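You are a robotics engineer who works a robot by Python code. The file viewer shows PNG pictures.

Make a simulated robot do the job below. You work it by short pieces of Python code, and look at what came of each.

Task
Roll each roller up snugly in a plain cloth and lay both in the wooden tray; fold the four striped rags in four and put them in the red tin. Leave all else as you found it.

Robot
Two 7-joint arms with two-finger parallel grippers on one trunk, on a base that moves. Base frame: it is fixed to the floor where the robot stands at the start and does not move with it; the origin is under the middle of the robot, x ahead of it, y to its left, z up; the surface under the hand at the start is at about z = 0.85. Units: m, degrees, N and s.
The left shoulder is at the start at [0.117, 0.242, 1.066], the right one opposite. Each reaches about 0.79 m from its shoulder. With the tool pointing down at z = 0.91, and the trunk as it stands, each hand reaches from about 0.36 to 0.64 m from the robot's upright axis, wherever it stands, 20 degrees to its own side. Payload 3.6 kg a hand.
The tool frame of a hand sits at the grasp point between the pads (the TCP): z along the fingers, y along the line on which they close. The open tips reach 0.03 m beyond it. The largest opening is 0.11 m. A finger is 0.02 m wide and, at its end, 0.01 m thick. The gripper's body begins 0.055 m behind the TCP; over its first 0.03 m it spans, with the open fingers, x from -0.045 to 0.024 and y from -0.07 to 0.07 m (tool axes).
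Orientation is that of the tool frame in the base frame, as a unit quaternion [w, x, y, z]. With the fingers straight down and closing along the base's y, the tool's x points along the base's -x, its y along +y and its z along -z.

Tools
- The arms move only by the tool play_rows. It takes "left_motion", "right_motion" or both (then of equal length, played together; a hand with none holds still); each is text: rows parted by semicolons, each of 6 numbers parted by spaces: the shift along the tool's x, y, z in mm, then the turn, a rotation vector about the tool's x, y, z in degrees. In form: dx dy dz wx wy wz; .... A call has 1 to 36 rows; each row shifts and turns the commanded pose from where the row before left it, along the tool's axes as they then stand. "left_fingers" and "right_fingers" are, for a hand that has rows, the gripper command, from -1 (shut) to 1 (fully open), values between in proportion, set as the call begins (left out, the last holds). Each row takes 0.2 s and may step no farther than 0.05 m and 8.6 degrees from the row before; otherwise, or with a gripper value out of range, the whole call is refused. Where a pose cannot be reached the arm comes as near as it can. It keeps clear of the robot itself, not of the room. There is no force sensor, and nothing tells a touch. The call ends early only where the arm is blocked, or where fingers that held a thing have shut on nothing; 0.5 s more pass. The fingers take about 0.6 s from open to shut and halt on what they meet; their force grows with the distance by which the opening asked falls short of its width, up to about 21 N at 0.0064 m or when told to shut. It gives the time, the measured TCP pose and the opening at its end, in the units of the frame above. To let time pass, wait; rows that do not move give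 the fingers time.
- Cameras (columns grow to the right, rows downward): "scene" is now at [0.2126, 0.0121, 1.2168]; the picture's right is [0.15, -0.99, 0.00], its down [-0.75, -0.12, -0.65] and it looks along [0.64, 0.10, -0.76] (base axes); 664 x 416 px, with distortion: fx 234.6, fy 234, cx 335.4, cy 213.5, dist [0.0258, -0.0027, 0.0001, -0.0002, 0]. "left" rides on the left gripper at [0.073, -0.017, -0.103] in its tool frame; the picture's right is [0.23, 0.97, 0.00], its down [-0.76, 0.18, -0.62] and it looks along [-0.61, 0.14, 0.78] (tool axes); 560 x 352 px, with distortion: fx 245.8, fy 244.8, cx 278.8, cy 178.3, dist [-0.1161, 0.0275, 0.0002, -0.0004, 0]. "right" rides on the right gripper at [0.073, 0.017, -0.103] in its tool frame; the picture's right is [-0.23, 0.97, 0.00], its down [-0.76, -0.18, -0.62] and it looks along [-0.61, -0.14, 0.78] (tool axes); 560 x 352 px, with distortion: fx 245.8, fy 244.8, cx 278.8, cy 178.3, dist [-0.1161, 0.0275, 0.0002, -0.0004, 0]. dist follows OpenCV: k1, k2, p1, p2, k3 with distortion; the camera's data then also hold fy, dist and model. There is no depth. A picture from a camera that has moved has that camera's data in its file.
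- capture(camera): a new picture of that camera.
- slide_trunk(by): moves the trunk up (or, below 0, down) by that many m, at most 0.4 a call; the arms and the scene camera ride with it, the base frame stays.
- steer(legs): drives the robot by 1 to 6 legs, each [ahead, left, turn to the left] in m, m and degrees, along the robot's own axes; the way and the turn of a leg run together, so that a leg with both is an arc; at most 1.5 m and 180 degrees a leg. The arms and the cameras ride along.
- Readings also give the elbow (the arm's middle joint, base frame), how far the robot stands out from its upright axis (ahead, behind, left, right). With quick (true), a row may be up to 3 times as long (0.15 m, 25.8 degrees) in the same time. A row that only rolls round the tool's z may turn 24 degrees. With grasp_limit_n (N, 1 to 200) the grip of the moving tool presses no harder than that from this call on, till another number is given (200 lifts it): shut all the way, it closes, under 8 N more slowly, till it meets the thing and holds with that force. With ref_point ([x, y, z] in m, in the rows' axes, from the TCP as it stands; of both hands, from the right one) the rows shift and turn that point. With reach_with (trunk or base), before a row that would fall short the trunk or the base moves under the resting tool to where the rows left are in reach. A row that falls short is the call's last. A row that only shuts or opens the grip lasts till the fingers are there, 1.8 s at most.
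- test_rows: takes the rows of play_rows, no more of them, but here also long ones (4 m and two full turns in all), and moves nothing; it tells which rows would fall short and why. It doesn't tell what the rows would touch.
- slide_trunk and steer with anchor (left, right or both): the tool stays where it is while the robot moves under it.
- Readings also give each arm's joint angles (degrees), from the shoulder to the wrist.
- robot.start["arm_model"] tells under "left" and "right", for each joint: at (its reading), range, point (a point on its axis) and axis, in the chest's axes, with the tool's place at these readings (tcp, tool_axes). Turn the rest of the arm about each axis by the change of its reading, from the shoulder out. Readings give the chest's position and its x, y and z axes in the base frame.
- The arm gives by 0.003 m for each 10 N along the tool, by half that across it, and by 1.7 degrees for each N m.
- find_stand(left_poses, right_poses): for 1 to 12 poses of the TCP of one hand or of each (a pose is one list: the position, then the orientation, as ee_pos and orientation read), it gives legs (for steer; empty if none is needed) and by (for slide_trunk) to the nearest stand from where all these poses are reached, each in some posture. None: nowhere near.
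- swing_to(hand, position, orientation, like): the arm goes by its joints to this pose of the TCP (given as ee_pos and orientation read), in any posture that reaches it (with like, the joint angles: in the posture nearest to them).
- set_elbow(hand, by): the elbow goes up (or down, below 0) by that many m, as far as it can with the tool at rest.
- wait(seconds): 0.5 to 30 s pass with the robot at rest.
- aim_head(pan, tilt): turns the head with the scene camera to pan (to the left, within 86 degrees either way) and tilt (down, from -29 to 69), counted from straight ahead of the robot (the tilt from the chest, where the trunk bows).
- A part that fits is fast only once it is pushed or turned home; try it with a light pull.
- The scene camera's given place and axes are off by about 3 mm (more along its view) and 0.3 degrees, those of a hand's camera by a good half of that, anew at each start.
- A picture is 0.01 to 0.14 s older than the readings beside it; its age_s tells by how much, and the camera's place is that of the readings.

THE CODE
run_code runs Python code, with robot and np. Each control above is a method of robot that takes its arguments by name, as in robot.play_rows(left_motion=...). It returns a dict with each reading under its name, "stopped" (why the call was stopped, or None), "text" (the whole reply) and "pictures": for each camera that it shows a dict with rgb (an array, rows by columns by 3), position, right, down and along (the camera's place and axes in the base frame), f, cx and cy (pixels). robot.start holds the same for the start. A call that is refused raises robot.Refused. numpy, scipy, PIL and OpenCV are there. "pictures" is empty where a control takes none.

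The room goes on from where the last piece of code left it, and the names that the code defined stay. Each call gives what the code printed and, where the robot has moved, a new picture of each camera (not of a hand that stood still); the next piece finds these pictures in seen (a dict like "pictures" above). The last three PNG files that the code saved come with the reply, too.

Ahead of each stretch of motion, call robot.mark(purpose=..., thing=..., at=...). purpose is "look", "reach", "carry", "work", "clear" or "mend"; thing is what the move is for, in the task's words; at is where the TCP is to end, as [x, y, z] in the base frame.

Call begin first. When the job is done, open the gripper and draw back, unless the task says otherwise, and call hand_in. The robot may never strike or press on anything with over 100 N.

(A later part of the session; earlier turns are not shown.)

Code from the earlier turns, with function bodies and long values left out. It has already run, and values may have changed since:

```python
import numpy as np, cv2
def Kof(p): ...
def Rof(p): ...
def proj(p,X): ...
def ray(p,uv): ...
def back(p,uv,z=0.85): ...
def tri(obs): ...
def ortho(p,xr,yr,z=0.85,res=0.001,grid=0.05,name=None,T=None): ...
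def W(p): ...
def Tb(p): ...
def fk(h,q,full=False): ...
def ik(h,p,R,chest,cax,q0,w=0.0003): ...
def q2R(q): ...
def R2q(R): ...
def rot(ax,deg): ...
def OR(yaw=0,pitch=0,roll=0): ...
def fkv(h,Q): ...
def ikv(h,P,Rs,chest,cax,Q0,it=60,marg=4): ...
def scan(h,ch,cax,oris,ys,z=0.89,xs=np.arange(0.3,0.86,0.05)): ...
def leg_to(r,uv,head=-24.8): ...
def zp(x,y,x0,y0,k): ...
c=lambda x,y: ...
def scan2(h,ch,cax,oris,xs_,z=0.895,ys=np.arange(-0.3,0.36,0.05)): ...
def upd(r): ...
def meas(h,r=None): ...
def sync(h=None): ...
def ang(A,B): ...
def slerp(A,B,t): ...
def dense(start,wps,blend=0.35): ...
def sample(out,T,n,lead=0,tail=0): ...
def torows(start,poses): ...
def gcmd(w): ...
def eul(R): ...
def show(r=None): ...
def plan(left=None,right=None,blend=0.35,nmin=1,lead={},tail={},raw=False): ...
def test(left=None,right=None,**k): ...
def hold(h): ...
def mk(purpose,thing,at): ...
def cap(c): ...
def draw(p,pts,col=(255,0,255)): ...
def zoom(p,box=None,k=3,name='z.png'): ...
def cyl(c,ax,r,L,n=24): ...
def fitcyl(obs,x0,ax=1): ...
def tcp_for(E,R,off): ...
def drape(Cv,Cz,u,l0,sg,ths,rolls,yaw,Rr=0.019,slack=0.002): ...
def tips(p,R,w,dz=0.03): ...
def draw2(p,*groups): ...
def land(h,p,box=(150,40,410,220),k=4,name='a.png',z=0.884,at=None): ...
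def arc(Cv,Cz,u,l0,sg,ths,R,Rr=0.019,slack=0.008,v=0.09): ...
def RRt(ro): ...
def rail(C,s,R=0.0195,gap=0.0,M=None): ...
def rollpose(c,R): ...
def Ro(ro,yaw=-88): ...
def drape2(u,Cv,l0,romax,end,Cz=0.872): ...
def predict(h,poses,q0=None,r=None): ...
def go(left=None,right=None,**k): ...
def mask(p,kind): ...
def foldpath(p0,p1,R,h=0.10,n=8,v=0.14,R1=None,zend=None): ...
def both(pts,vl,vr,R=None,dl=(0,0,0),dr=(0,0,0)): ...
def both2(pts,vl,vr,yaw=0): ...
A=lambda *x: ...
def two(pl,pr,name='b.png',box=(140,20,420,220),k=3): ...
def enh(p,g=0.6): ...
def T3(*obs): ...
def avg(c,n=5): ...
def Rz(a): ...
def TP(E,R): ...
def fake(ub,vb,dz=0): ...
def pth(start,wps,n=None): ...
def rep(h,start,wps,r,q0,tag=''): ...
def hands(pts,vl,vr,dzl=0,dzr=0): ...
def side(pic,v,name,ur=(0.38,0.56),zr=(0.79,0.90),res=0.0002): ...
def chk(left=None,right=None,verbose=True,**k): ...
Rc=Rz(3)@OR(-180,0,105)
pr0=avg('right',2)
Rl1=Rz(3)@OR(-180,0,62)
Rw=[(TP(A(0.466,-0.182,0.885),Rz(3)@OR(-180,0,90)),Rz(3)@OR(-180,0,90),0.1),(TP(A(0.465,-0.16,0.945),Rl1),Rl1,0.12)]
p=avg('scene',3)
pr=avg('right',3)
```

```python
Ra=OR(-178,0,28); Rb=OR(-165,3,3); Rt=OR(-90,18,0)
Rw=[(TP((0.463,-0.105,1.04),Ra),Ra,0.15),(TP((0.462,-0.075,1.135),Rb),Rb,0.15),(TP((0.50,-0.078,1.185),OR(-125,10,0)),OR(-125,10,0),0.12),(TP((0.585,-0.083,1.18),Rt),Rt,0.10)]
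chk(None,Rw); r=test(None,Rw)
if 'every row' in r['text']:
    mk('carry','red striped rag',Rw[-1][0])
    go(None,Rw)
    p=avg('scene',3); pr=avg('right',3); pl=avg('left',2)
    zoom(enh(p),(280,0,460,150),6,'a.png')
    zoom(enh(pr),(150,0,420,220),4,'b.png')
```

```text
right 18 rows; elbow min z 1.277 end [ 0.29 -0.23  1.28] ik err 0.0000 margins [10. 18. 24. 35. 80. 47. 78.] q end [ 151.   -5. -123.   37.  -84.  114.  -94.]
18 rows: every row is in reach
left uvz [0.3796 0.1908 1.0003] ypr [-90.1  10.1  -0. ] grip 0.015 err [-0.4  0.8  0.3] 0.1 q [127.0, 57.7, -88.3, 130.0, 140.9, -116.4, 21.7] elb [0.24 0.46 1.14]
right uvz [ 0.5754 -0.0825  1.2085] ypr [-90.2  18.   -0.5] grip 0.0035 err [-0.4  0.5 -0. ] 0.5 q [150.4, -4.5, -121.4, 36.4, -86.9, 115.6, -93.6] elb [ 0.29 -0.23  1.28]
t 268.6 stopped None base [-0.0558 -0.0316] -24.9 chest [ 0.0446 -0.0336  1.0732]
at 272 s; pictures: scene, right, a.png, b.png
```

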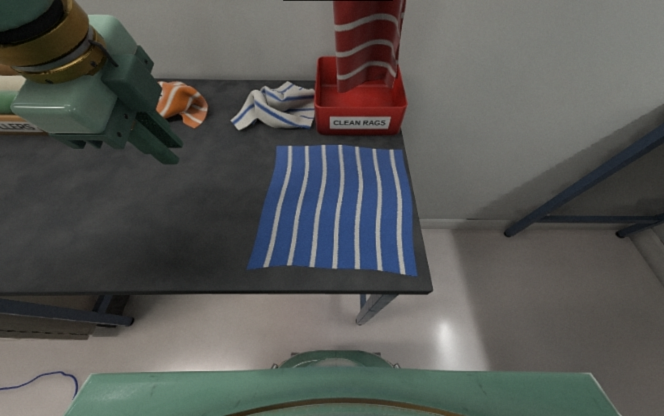

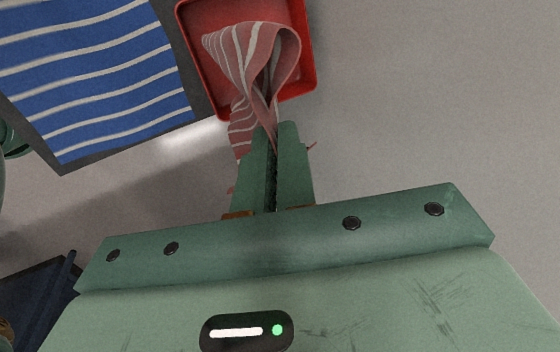

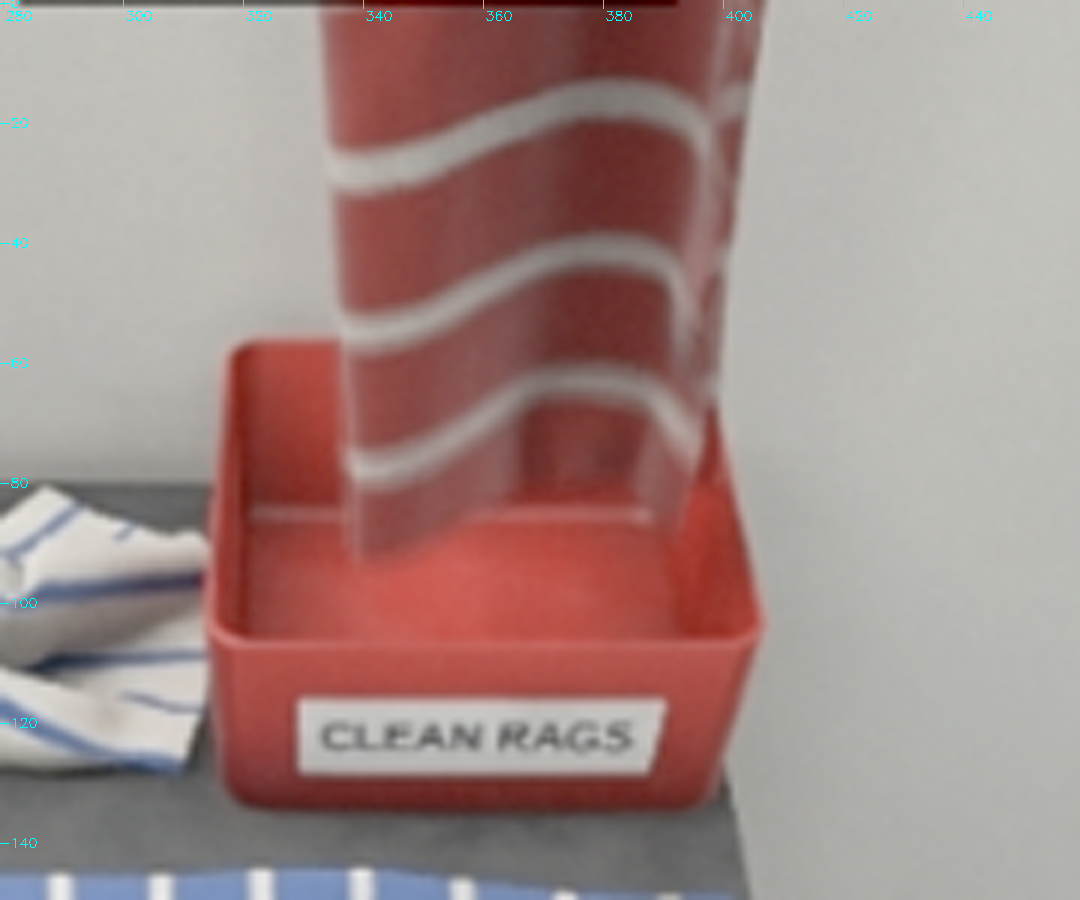

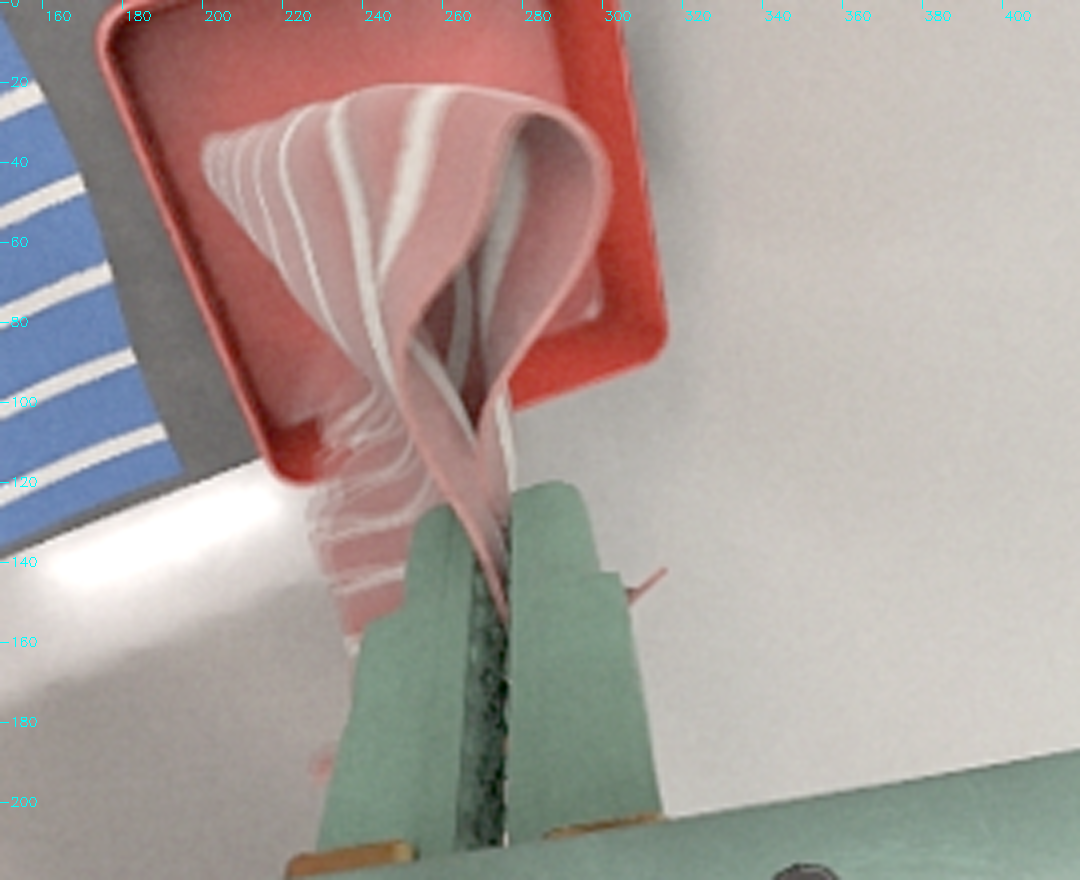

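```python
p=avg('scene',2); pr=avg('right',2)
zoom(enh(p),(300,20,430,120),9,'a.png')
zoom(enh(pr),(170,0,330,200),6,'b.png')
print(T3((p,(339,93)),(pr,(200.5,38))), T3((p,(392,90)),(pr,(229,104))))
```

```text
(array([ 0.5636, -0.037 ,  0.9376]), [0.0039, 0.0039]) (array([ 0.5684, -0.1353,  0.939 ]), [0.0044, 0.0044])
at 272 s; pictures: a.png, b.png
```

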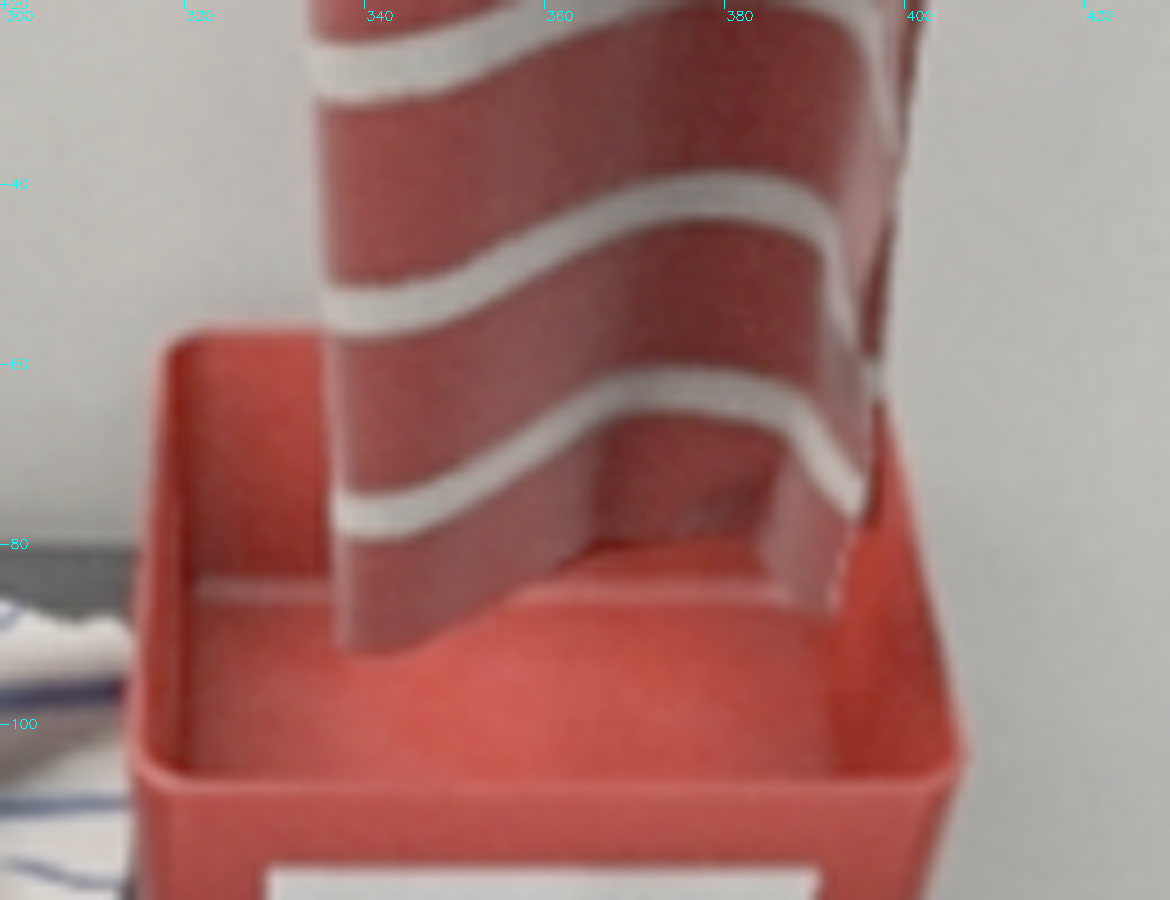

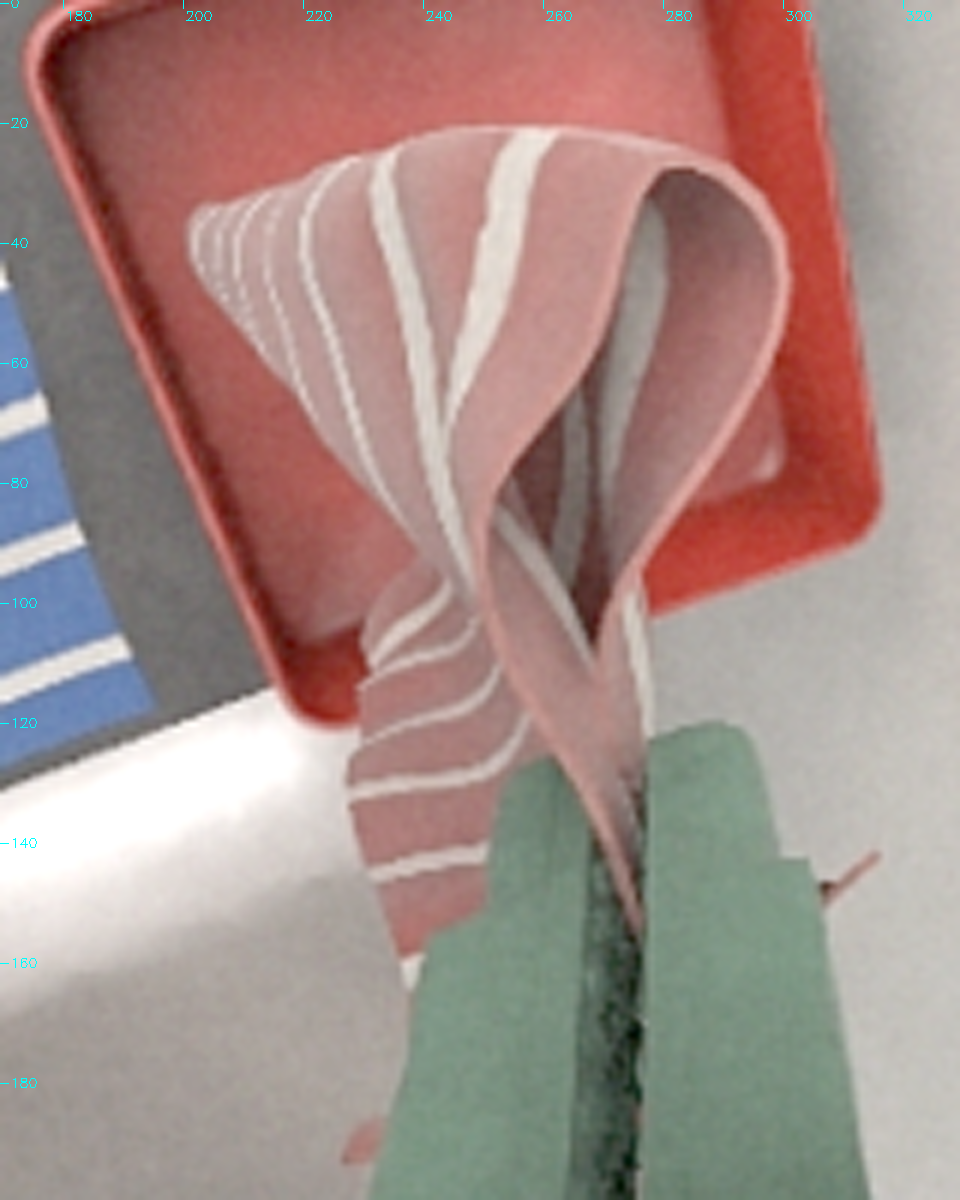

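```python
VT=-0.076
def one(pts,v,yaw=-90):
    return [(TP((u,v,z),OR(yaw,pit,0)),OR(yaw,pit,0),s) for u,z,pit,s in pts]
Rw=one([(0.585,1.105,18,0.10),(0.598,1.082,18,0.07),(0.63,1.048,20,0.08),(0.695,0.985,24,0.09)],VT)
chk(None,Rw); r=test(None,Rw)
if 'every row' in r['text']:
    mk('work','red striped rag',Rw[-1][0])
    go(None,Rw)
    p=avg('scene',2); pr=avg('right',2)
    zoom(enh(p),(300,0,430,120),8,'a.png')
    zoom(enh(pr),(100,0,420,220),4,'b.png')
```

```text
right 14 rows; elbow min z 1.166 end [ 0.36 -0.22  1.17] ik err 0.0000 margins [20. 18. 27. 33. 73. 54. 85.] q end [ 127.   -5. -120.   35.  -91.   84.  -77.]
14 rows: every row is in reach
left uvz [0.3799 0.1908 1.    ] ypr [-90.1  10.1  -0. ] grip 0.015 err [-0.1  0.8  0. ] 0.1 q [127.0, 57.7, -88.3, 130.0, 140.9, -116.4, 21.7] elb [0.24 0.46 1.14]
right uvz [ 0.683  -0.0761  1.012 ] ypr [-90.1  24.1  -0.1] grip 0.0035 err [ 0.2 -0.1 -0.4] 0.1 q [126.7, -4.7, -119.2, 36.2, -92.0, 84.3, -76.3] elb [ 0.36 -0.22  1.17]
t 275.3 stopped None base [-0.0558 -0.0316] -24.9 chest [ 0.045  -0.0337  1.0731]
at 275 s; pictures: scene, right, a.png, b.png
```

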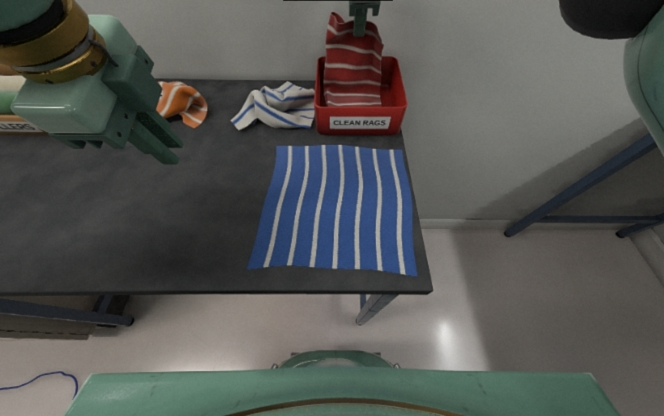

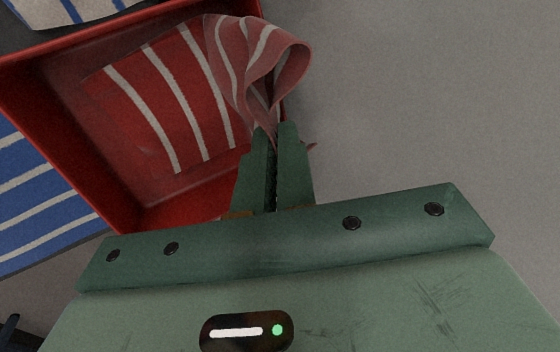

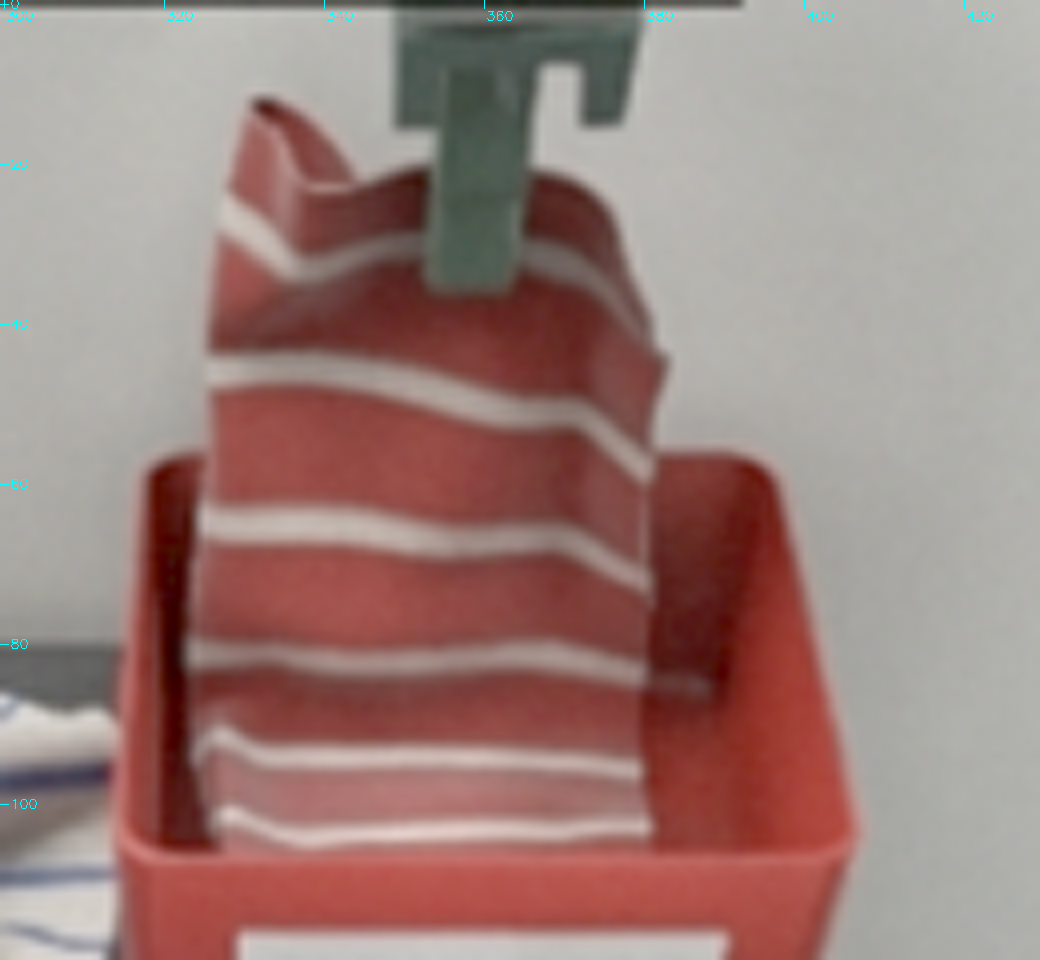

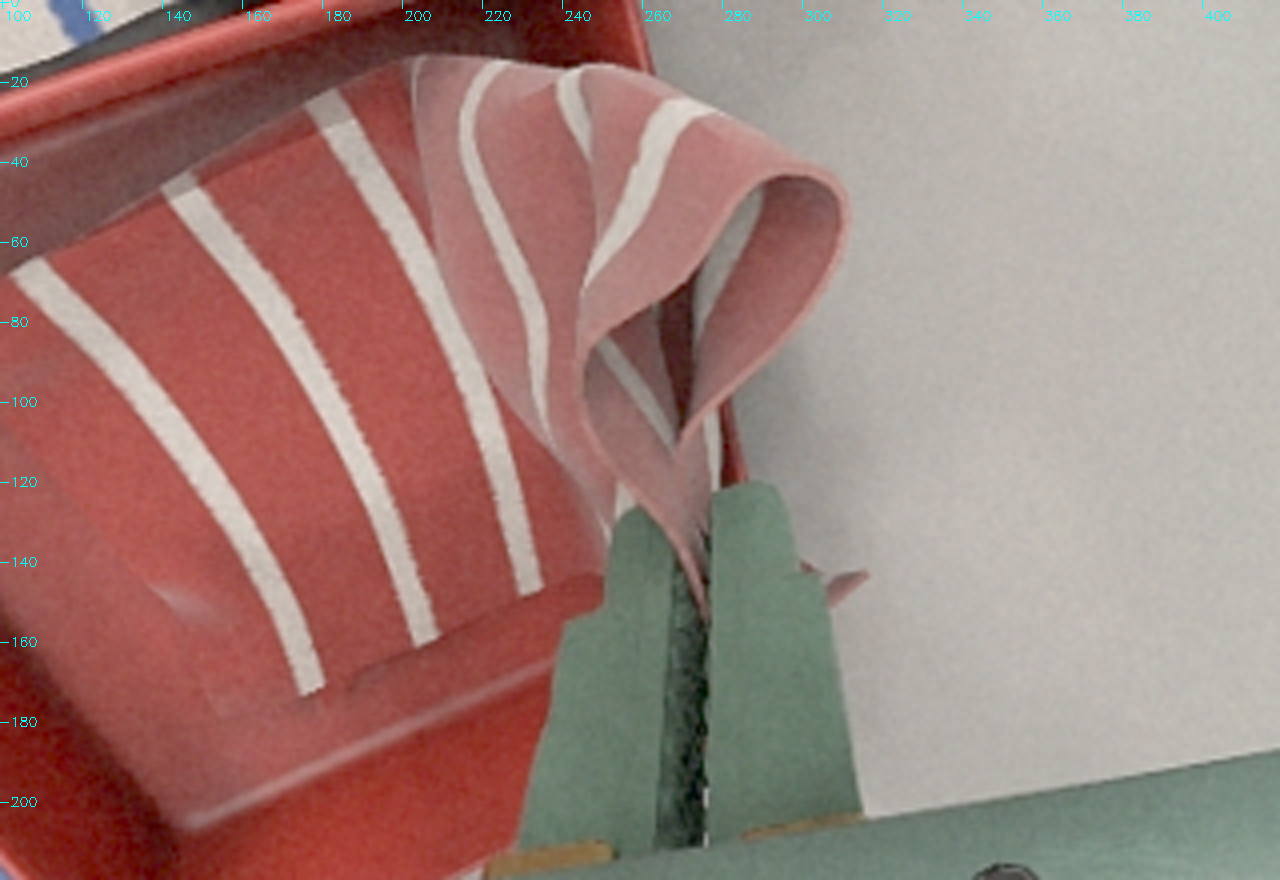

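```python
ortho(enh(pr),(0.52,0.76),(-0.20,0.04),z=0.858,res=0.0003,T=W,name='a.png',grid=0.02)
for y in (81.5,94,103): print(y,np.round(Tb(back(p,(355,y),0.86)),3),np.round(Tb(back(p,(355,y),0.88)),3))
```

```text
81.5 [[ 0.73  -0.083  0.86 ]] [[ 0.697 -0.081  0.88 ]]
94 [[ 0.68  -0.081  0.86 ]] [[ 0.649 -0.079  0.88 ]]
103 [[ 0.646 -0.08   0.86 ]] [[ 0.617 -0.077  0.88 ]]
at 275 s; pictures: a.png
```

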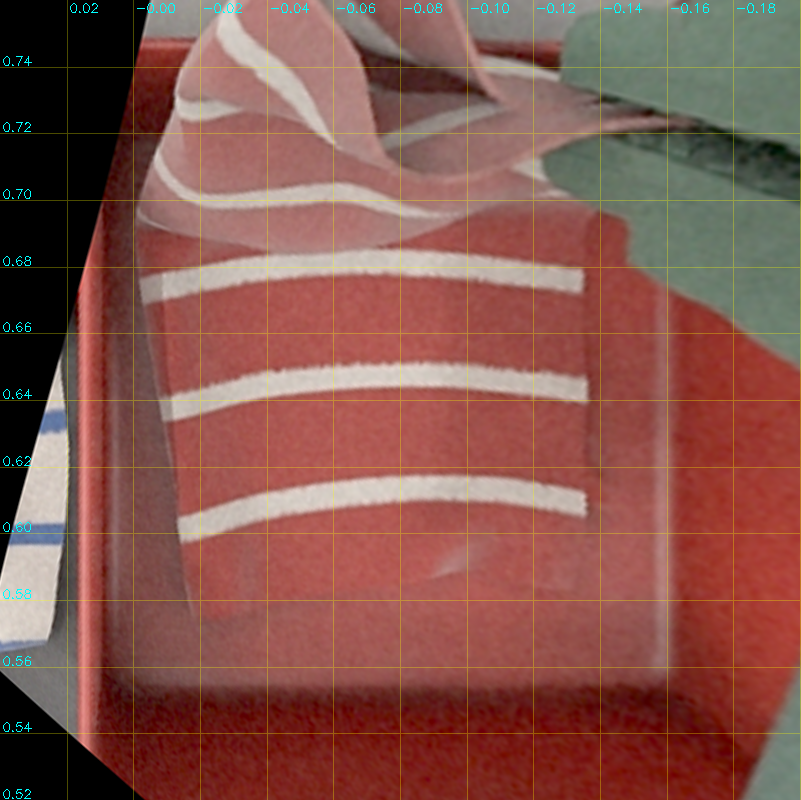

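```python
Rw=one([(0.704,0.968,24,0.08),(0.697,0.955,24,0.08),(0.662,0.940,25,0.09),(0.634,0.912,27,0.09),(0.620,0.887,29,0.07)],VT)
chk(None,Rw,blend=0.25); r=test(None,Rw,blend=0.25)
if 'every row' in r['text']:
    mk('work','red striped rag',Rw[-1][0])
    go(None,Rw,blend=0.25)
    p=avg('scene',2); pr=avg('right',2)
    zoom(enh(p),(290,20,440,140),7,'a.png')
    zoom(enh(pr),(100,0,460,240),4,'b.png')
```

```text
right 9 rows; elbow min z 1.152 end [ 0.36 -0.3   1.18] ik err 0.0000 margins [40. 16. 23. 30. 56. 80. 93.] q end [ 130.    8. -124.   82. -108.   65.  -33.]
9 rows: every row is in reach
left uvz [0.3799 0.1908 1.0001] ypr [-90.  10.   0.] grip 0.015 err [-0.1  0.8  0.1] 0.1 q [127.1, 57.7, -88.3, 130.0, 141.1, -116.4, 21.7] elb [0.24 0.46 1.14]
right uvz [ 0.6058 -0.076   0.913 ] ypr [-90.  29.   0.] grip 0.0035 err [ 0.3 -0.  -0.2] 0.0 q [130.2, 8.1, -124.6, 81.9, -106.9, 64.0, -32.3] elb [ 0.35 -0.3   1.18]
t 277.5 stopped None base [-0.0558 -0.0316] -24.9 chest [ 0.0454 -0.0336  1.0725]
at 277 s; pictures: scene, right, a.png, b.png
```

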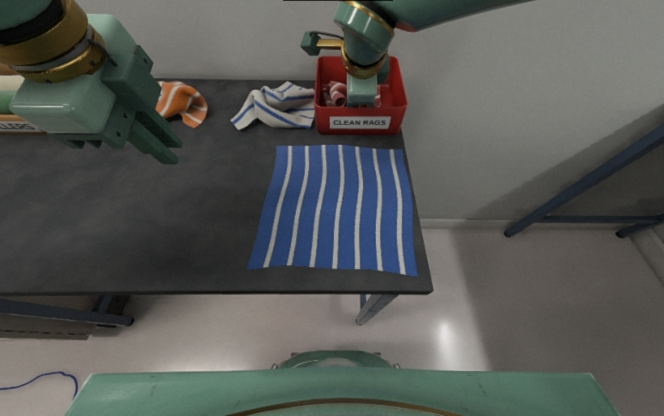

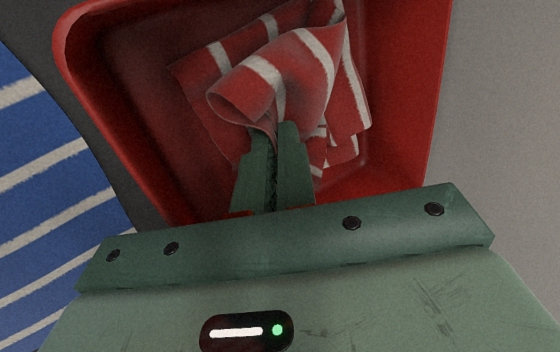

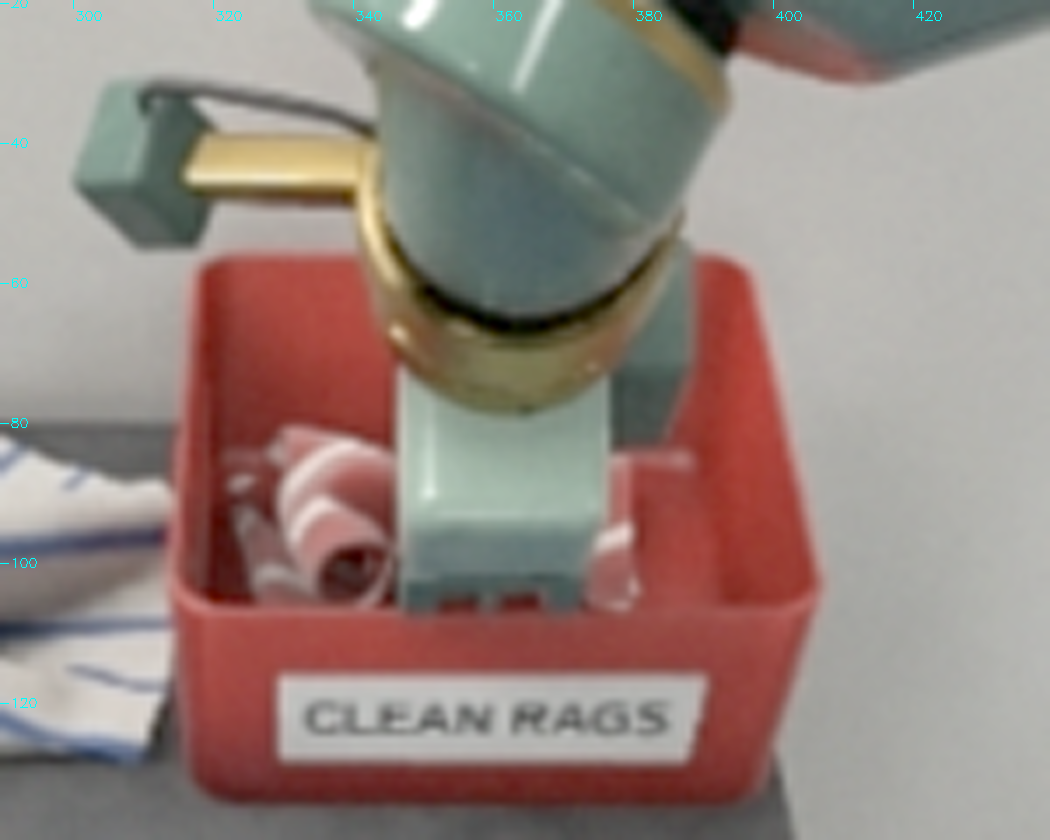

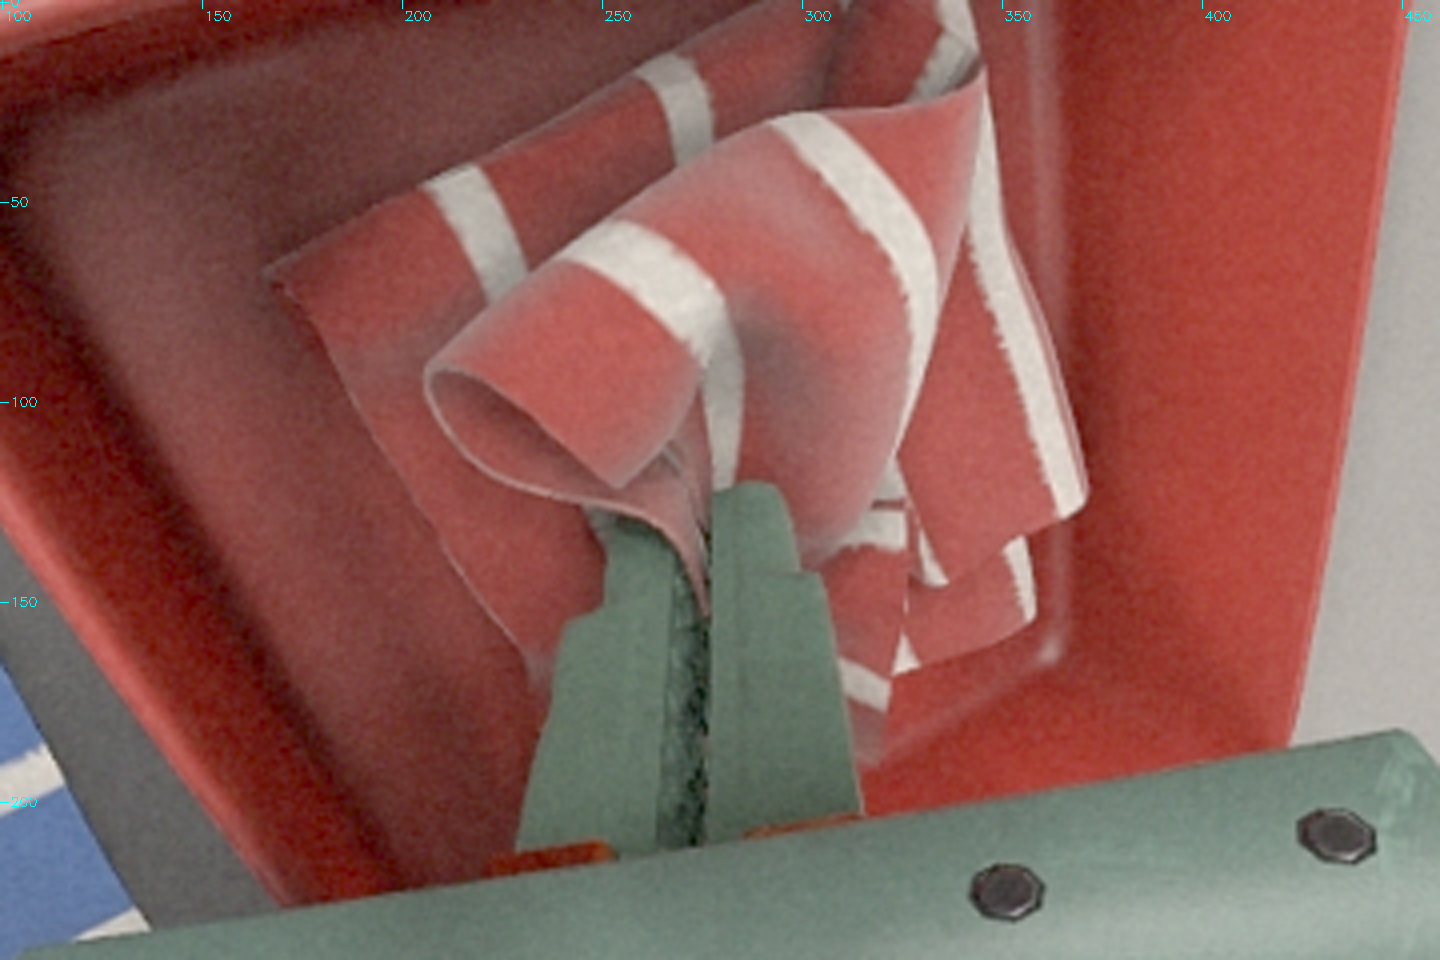

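```python
Rw=one([(0.600,0.918,29,0.08),(0.60,0.975,18,0.14)],VT)
mk('clear','red striped rag',Rw[-1][0])
go(None,Rw,rg=0.018,lead={'right':1})
p=avg('scene',2); pr=avg('right',2)
zoom(enh(p),(290,20,440,140),7,'a.png')
zoom(enh(pr),(160,0,460,240),4,'b.png')
ortho(enh(pr),(0.52,0.76),(-0.20,0.04),z=0.865,res=0.0003,T=W,name='c.png',grid=0.02)
```

```text
left uvz [0.3798 0.1908 1.    ] ypr [-90.1  10.1  -0. ] grip 0.015 err [-0.2  0.8  0. ] 0.1 q [127.1, 57.7, -88.3, 130.0, 141.1, -116.4, 21.7] elb [0.24 0.46 1.14]
right uvz [ 0.5912 -0.0757  1.0038] ypr [-90.   17.9  -0.2] grip 0.0176 err [0.4 0.3 0.3] 0.3 q [137.0, 6.8, -119.6, 70.9, -90.4, 82.2, -57.3] elb [ 0.34 -0.29  1.22]
t 279.4 stopped None base [-0.0558 -0.0316] -24.9 chest [ 0.0453 -0.0336  1.0725]
at 279 s; pictures: scene, right, a.png, b.png, c.png
```

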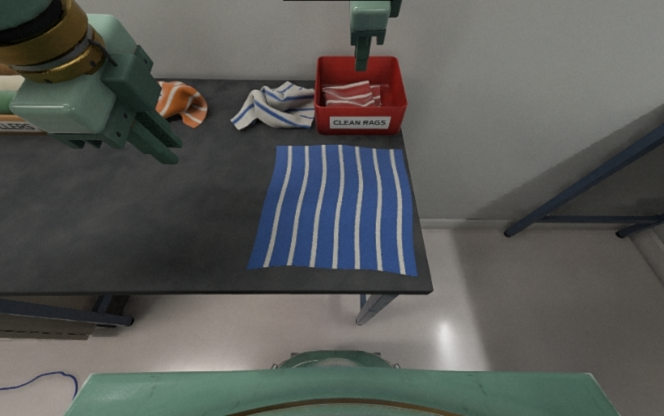

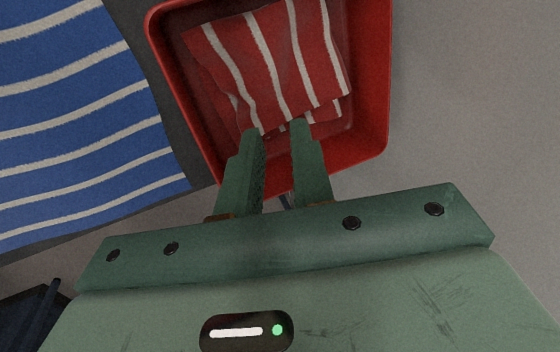

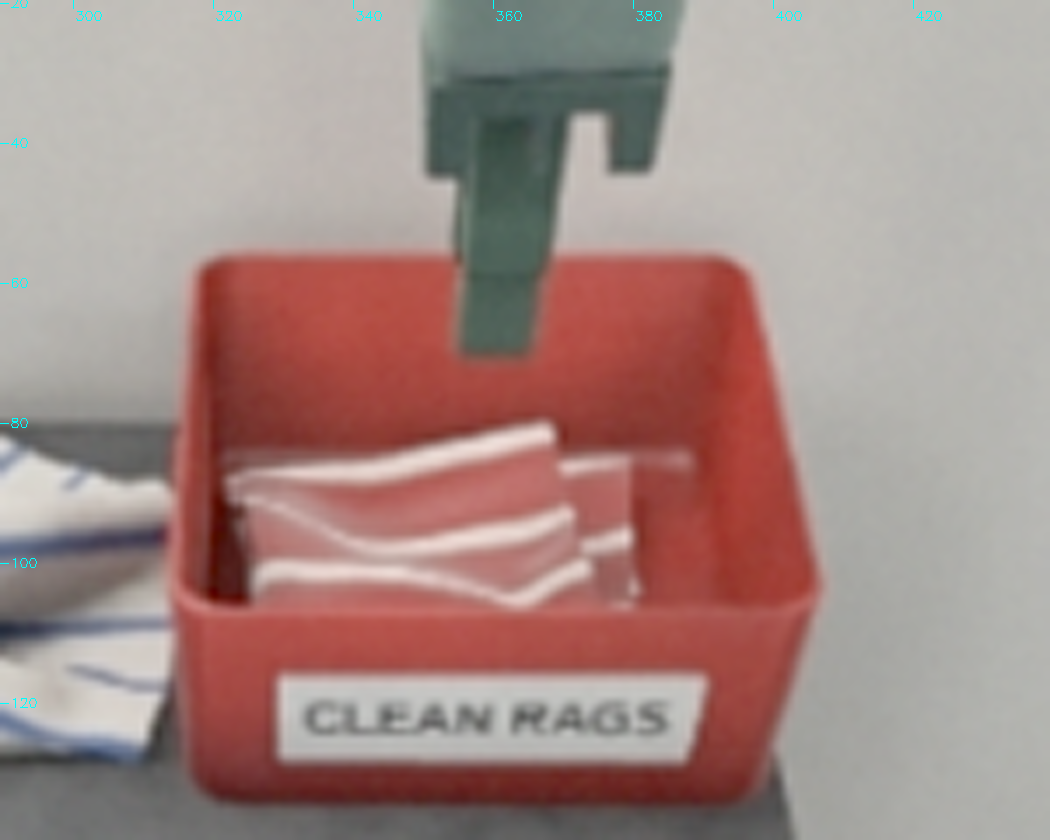

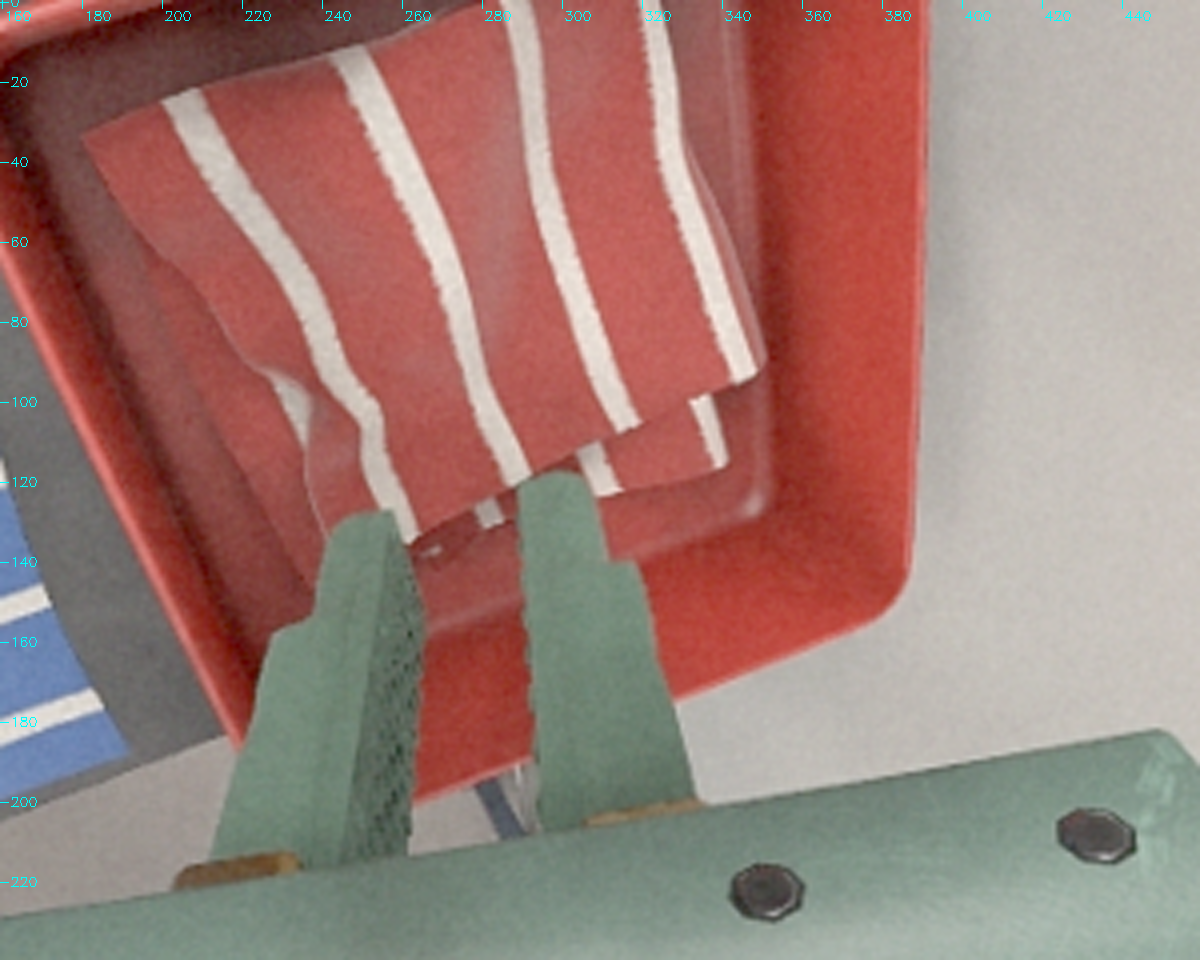

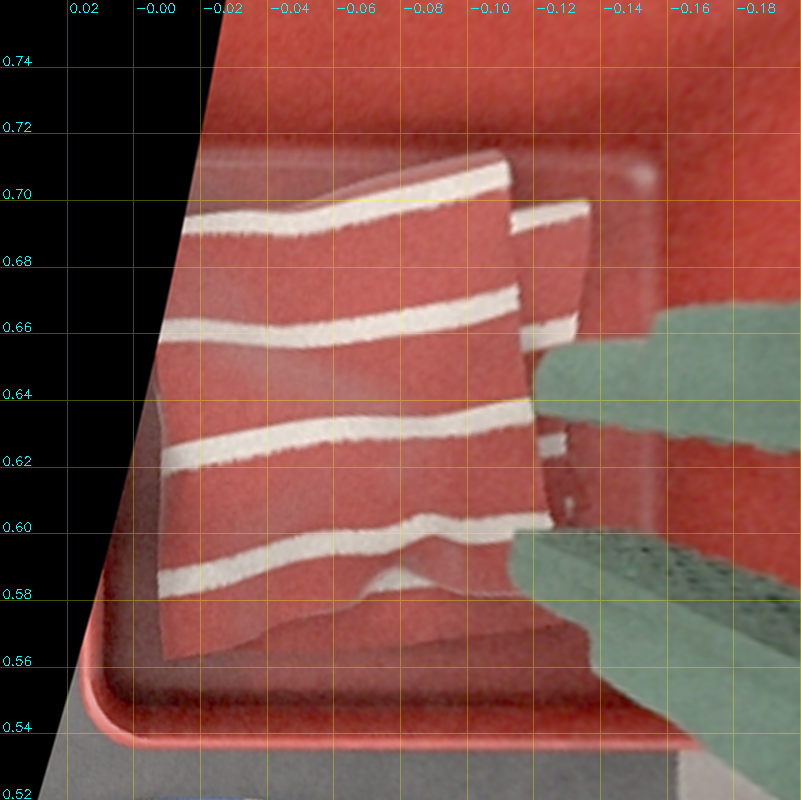

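```python
ortho(enh(p),(0.22,0.56),(-0.22,0.14),z=0.852,res=0.0004,T=W,name='a.png',grid=0.02)
m=mask(p,'blue'); 
m2=cv2.morphologyEx(m.astype(np.uint8),cv2.MORPH_CLOSE,np.ones((1,9),np.uint8)); m2[:140]=0; m2[285:]=0
for x in range(285,405,15):
    ys=np.where(m2[:,x])[0]
    a,b=Tb(back(p,(x,ys.min()-0.5),0.852))[0],Tb(back(p,(x,ys.max()+0.5),0.852))[0]
    print(x,np.round(a[:2],4),np.round(b[:2],4))
```

```text
285 [0.5175 0.0707] [0.2611 0.0436]
300 [0.5175 0.0395] [0.261  0.0206]
315 [0.5205 0.0084] [ 0.2578 -0.0026]
330 [ 0.5234 -0.0229] [ 0.2562 -0.0256]
345 [ 0.5205 -0.0543] [ 0.2562 -0.0486]
360 [ 0.5146 -0.0853] [ 0.2562 -0.0715]
375 [ 0.5088 -0.116 ] [ 0.2546 -0.0943]
390 [ 0.5087 -0.1469] [ 0.2501 -0.1166]
at 279 s; pictures: a.png
```

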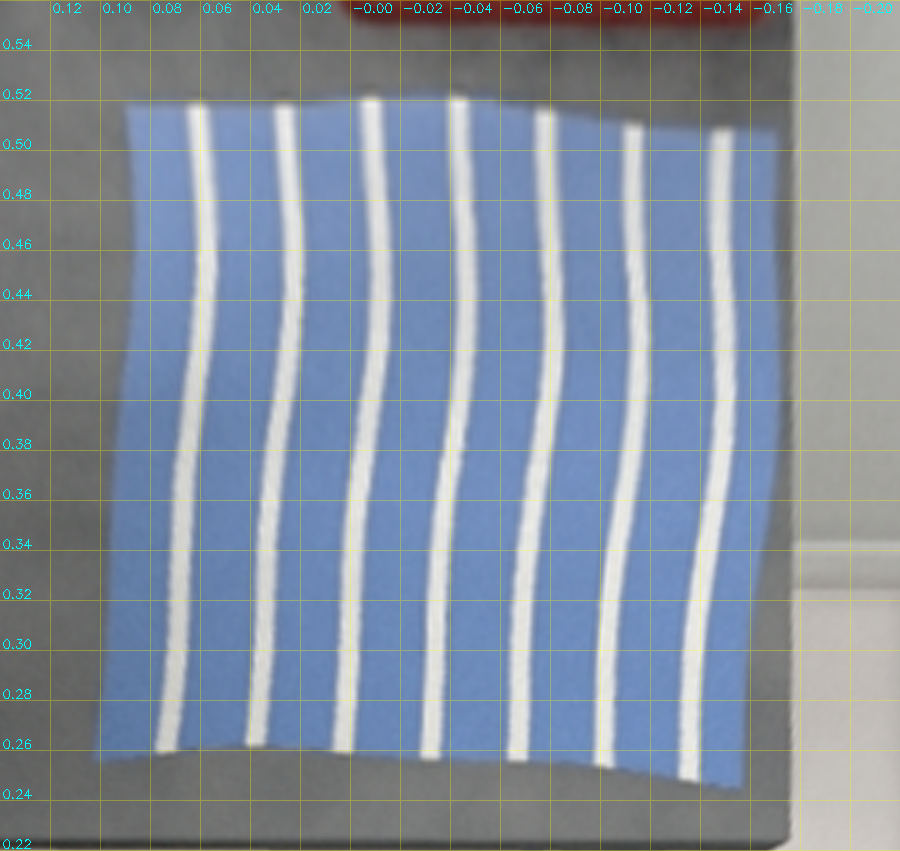

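```python
Rb=OR(-92.8,0,0)
PL=A(0.3885,0.058,0.8820); PR=A(0.379,-0.137,0.8835)
Lw=[(PL+A(0,0.02,0.06),Rb,0.16),(PL+A(0,0,0.018),Rb,0.1),(PL,Rb,0.05)]
Rw=[(PR+A(0.04,0,0.085),OR(-92,5,0),0.22),(PR+A(0,0,0.018),Rb,0.12),(PR,Rb,0.05)]
chk(Lw,Rw); r=test(Lw,Rw)
# later steps, predicted
for nm,pts in (('fwd',[(0.385,0.99,0,0,0.1),(0.42,0.965,-5,0,0.1),(0.505,0.875,-20,0,0.1)]),('back',[(0.40,0.95,0,0,0.1),(0.51,0.995,0,0,0.1),(0.47,0.96,8,0,0.1),(0.39,0.875,25,0,0.1)])):
    a,b=hands(pts,0.025,-0.170); print(nm); chk(Lw+a,Rw+b)
if 'every row' in r['text']:
    mk('reach','blue striped rag',PR)
    go(Lw,Rw,lg=0.04,rg=0.04,blend=0.3)
    pl=cap('left'); pr=cap('right'); two(enh(pl),enh(pr))
```

```text
left 10 rows; elbow min z 1.087 end [0.35 0.34 1.09] ik err 0.0000 margins [ 45.  54.  53.  15.  24.  49. 144.] q end [ 110.   31.  -94.  118.  126. -105.   28.]
right 10 rows; elbow min z 9.000 end [ 0.32 -0.39  1.2 ] ik err 0.0000 margins [ 26.  35.  25.  22.  70.  82. 120.] q end [ 136.   26. -122.  122.  -94.   73.  -24.]
10 rows: every row is in reach
fwd
left 24 rows; elbow min z 1.087 end [0.38 0.23 1.09] ik err 0.0000 margins [ 42.  32.  52.  16.   8.  38. 140.] q end [ 110.    9.  -95.   60.  156. -126.    6.]
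right 24 rows; elbow min z 9.000 end [ 0.36 -0.33  1.16] ik err 0.0000 margins [19. 35. 20. 22. 71. 60. 88.] q end [ 127.   15. -127.   69.  -77.  104.  -84.]
back
left 28 rows; elbow min z 1.089 end [0.36 0.3  1.13] ik err 0.0000 margins [ 45.  40.  48.  12.  17.  44. 118.] q end [ 118.   23.  -99.  132.  105. -106.   54.]
right 28 rows; elbow min z 9.000 end [ 0.29 -0.41  1.24] ik err 0.0000 margins [ 23.  35.  19.   3.  38.  69. 105.] q end [ 146.   30. -128.  141. -126.   71.    1.]
left uvz [0.3873 0.0589 0.8828] ypr [-92.8   0.2   0. ] grip 0.04 err [-1.2  0.9  0.8] 0.2 q [109.2, 31.3, -93.2, 118.8, 125.5, -105.7, 28.1] elb [0.34 0.35 1.08]
right uvz [ 0.379  -0.1376  0.885 ] ypr [-92.8  -0.1   0.1] grip 0.0394 err [-0.  -0.6  1.5] 0.1 q [135.8, 26.3, -122.1, 121.6, -94.2, 73.2, -24.0] elb [ 0.32 -0.39  1.2 ]
t 281.8 stopped None base [-0.0558 -0.0316] -24.9 chest [ 0.0444 -0.0338  1.0738]
at 282 s; pictures: scene, right, left, b.png
```

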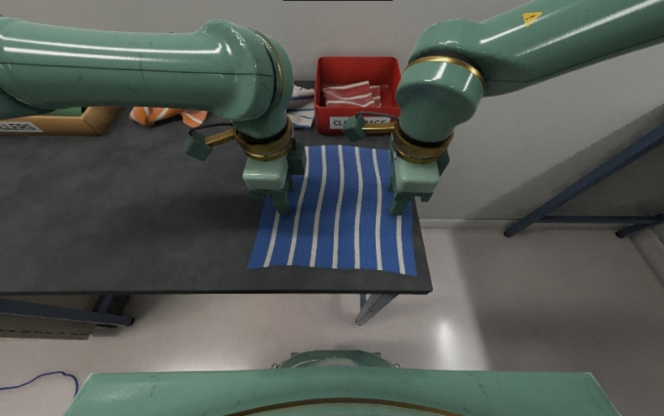

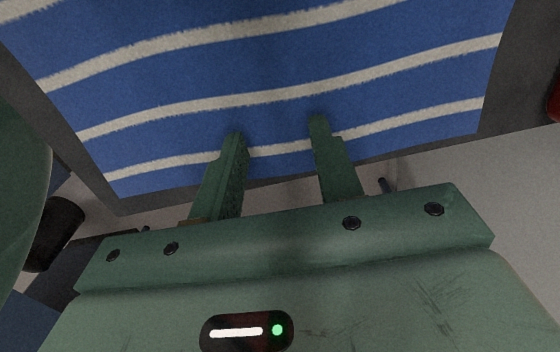

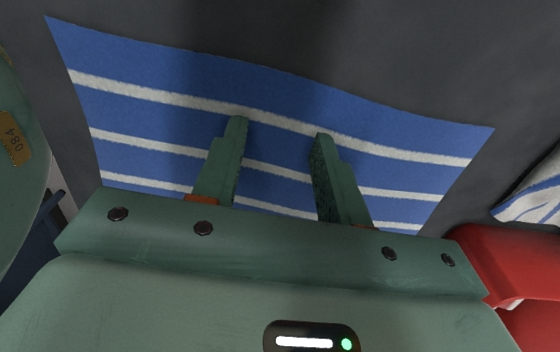

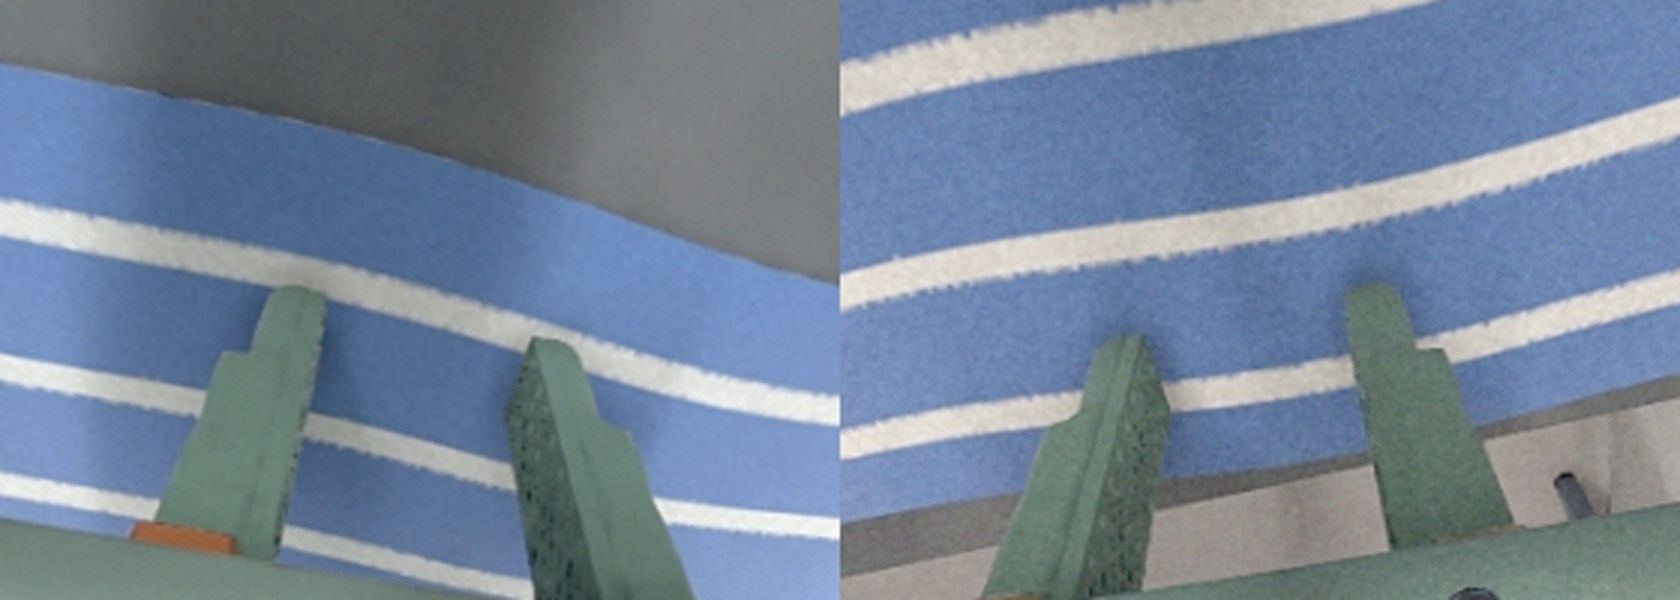

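```python
go([(PL+A(0,0,-0.0017),Rb,0.05)],[(PR+A(0,0,-0.0006),Rb,0.05)])
go([(PL+A(0,0,-0.0015),Rb,0.05)],[(PR+A(0,0,-0.0004),Rb,0.05)],lg=0.0,rg=0.0,nmin=3,grasp_limit_n=20)
pl=cap('left'); pr=cap('right'); two(enh(pl),enh(pr))
```

```text
left uvz [0.3877 0.059  0.8827] ypr [-92.8   0.3  -0. ] grip 0.0397 err [-0.8  1.   2.4] 0.3 q [109.2, 31.3, -93.2, 118.8, 125.4, -105.7, 28.0] elb [0.34 0.35 1.08]
right uvz [ 0.3786 -0.1376  0.885 ] ypr [-92.9  -0.1   0.1] grip 0.0394 err [-0.4 -0.6  2.1] 0.2 q [135.8, 26.3, -122.0, 121.6, -94.2, 73.2, -23.9] elb [ 0.32 -0.39  1.2 ]
t 282.3 stopped None base [-0.0558 -0.0316] -24.9 chest [ 0.0442 -0.0338  1.0738]
left uvz [0.3877 0.0585 0.8827] ypr [-92.8   0.1  -0.1] grip 0.0026 err [-0.8  0.5  2.2] 0.1 q [109.2, 31.2, -93.2, 118.7, 125.5, -105.7, 28.0] elb [0.34 0.35 1.08]
right uvz [ 0.3785 -0.1371  0.885 ] ypr [-92.8  -0.2   0.1] grip 0.0026 err [-0.5 -0.1  1.9] 0.2 q [135.7, 26.2, -122.0, 121.5, -94.1, 73.3, -24.1] elb [ 0.32 -0.39  1.2 ]
t 287.8 stopped None base [-0.0558 -0.0316] -24.9 chest [ 0.0442 -0.0338  1.0737]
at 288 s; pictures: scene, right, left, b.png
```

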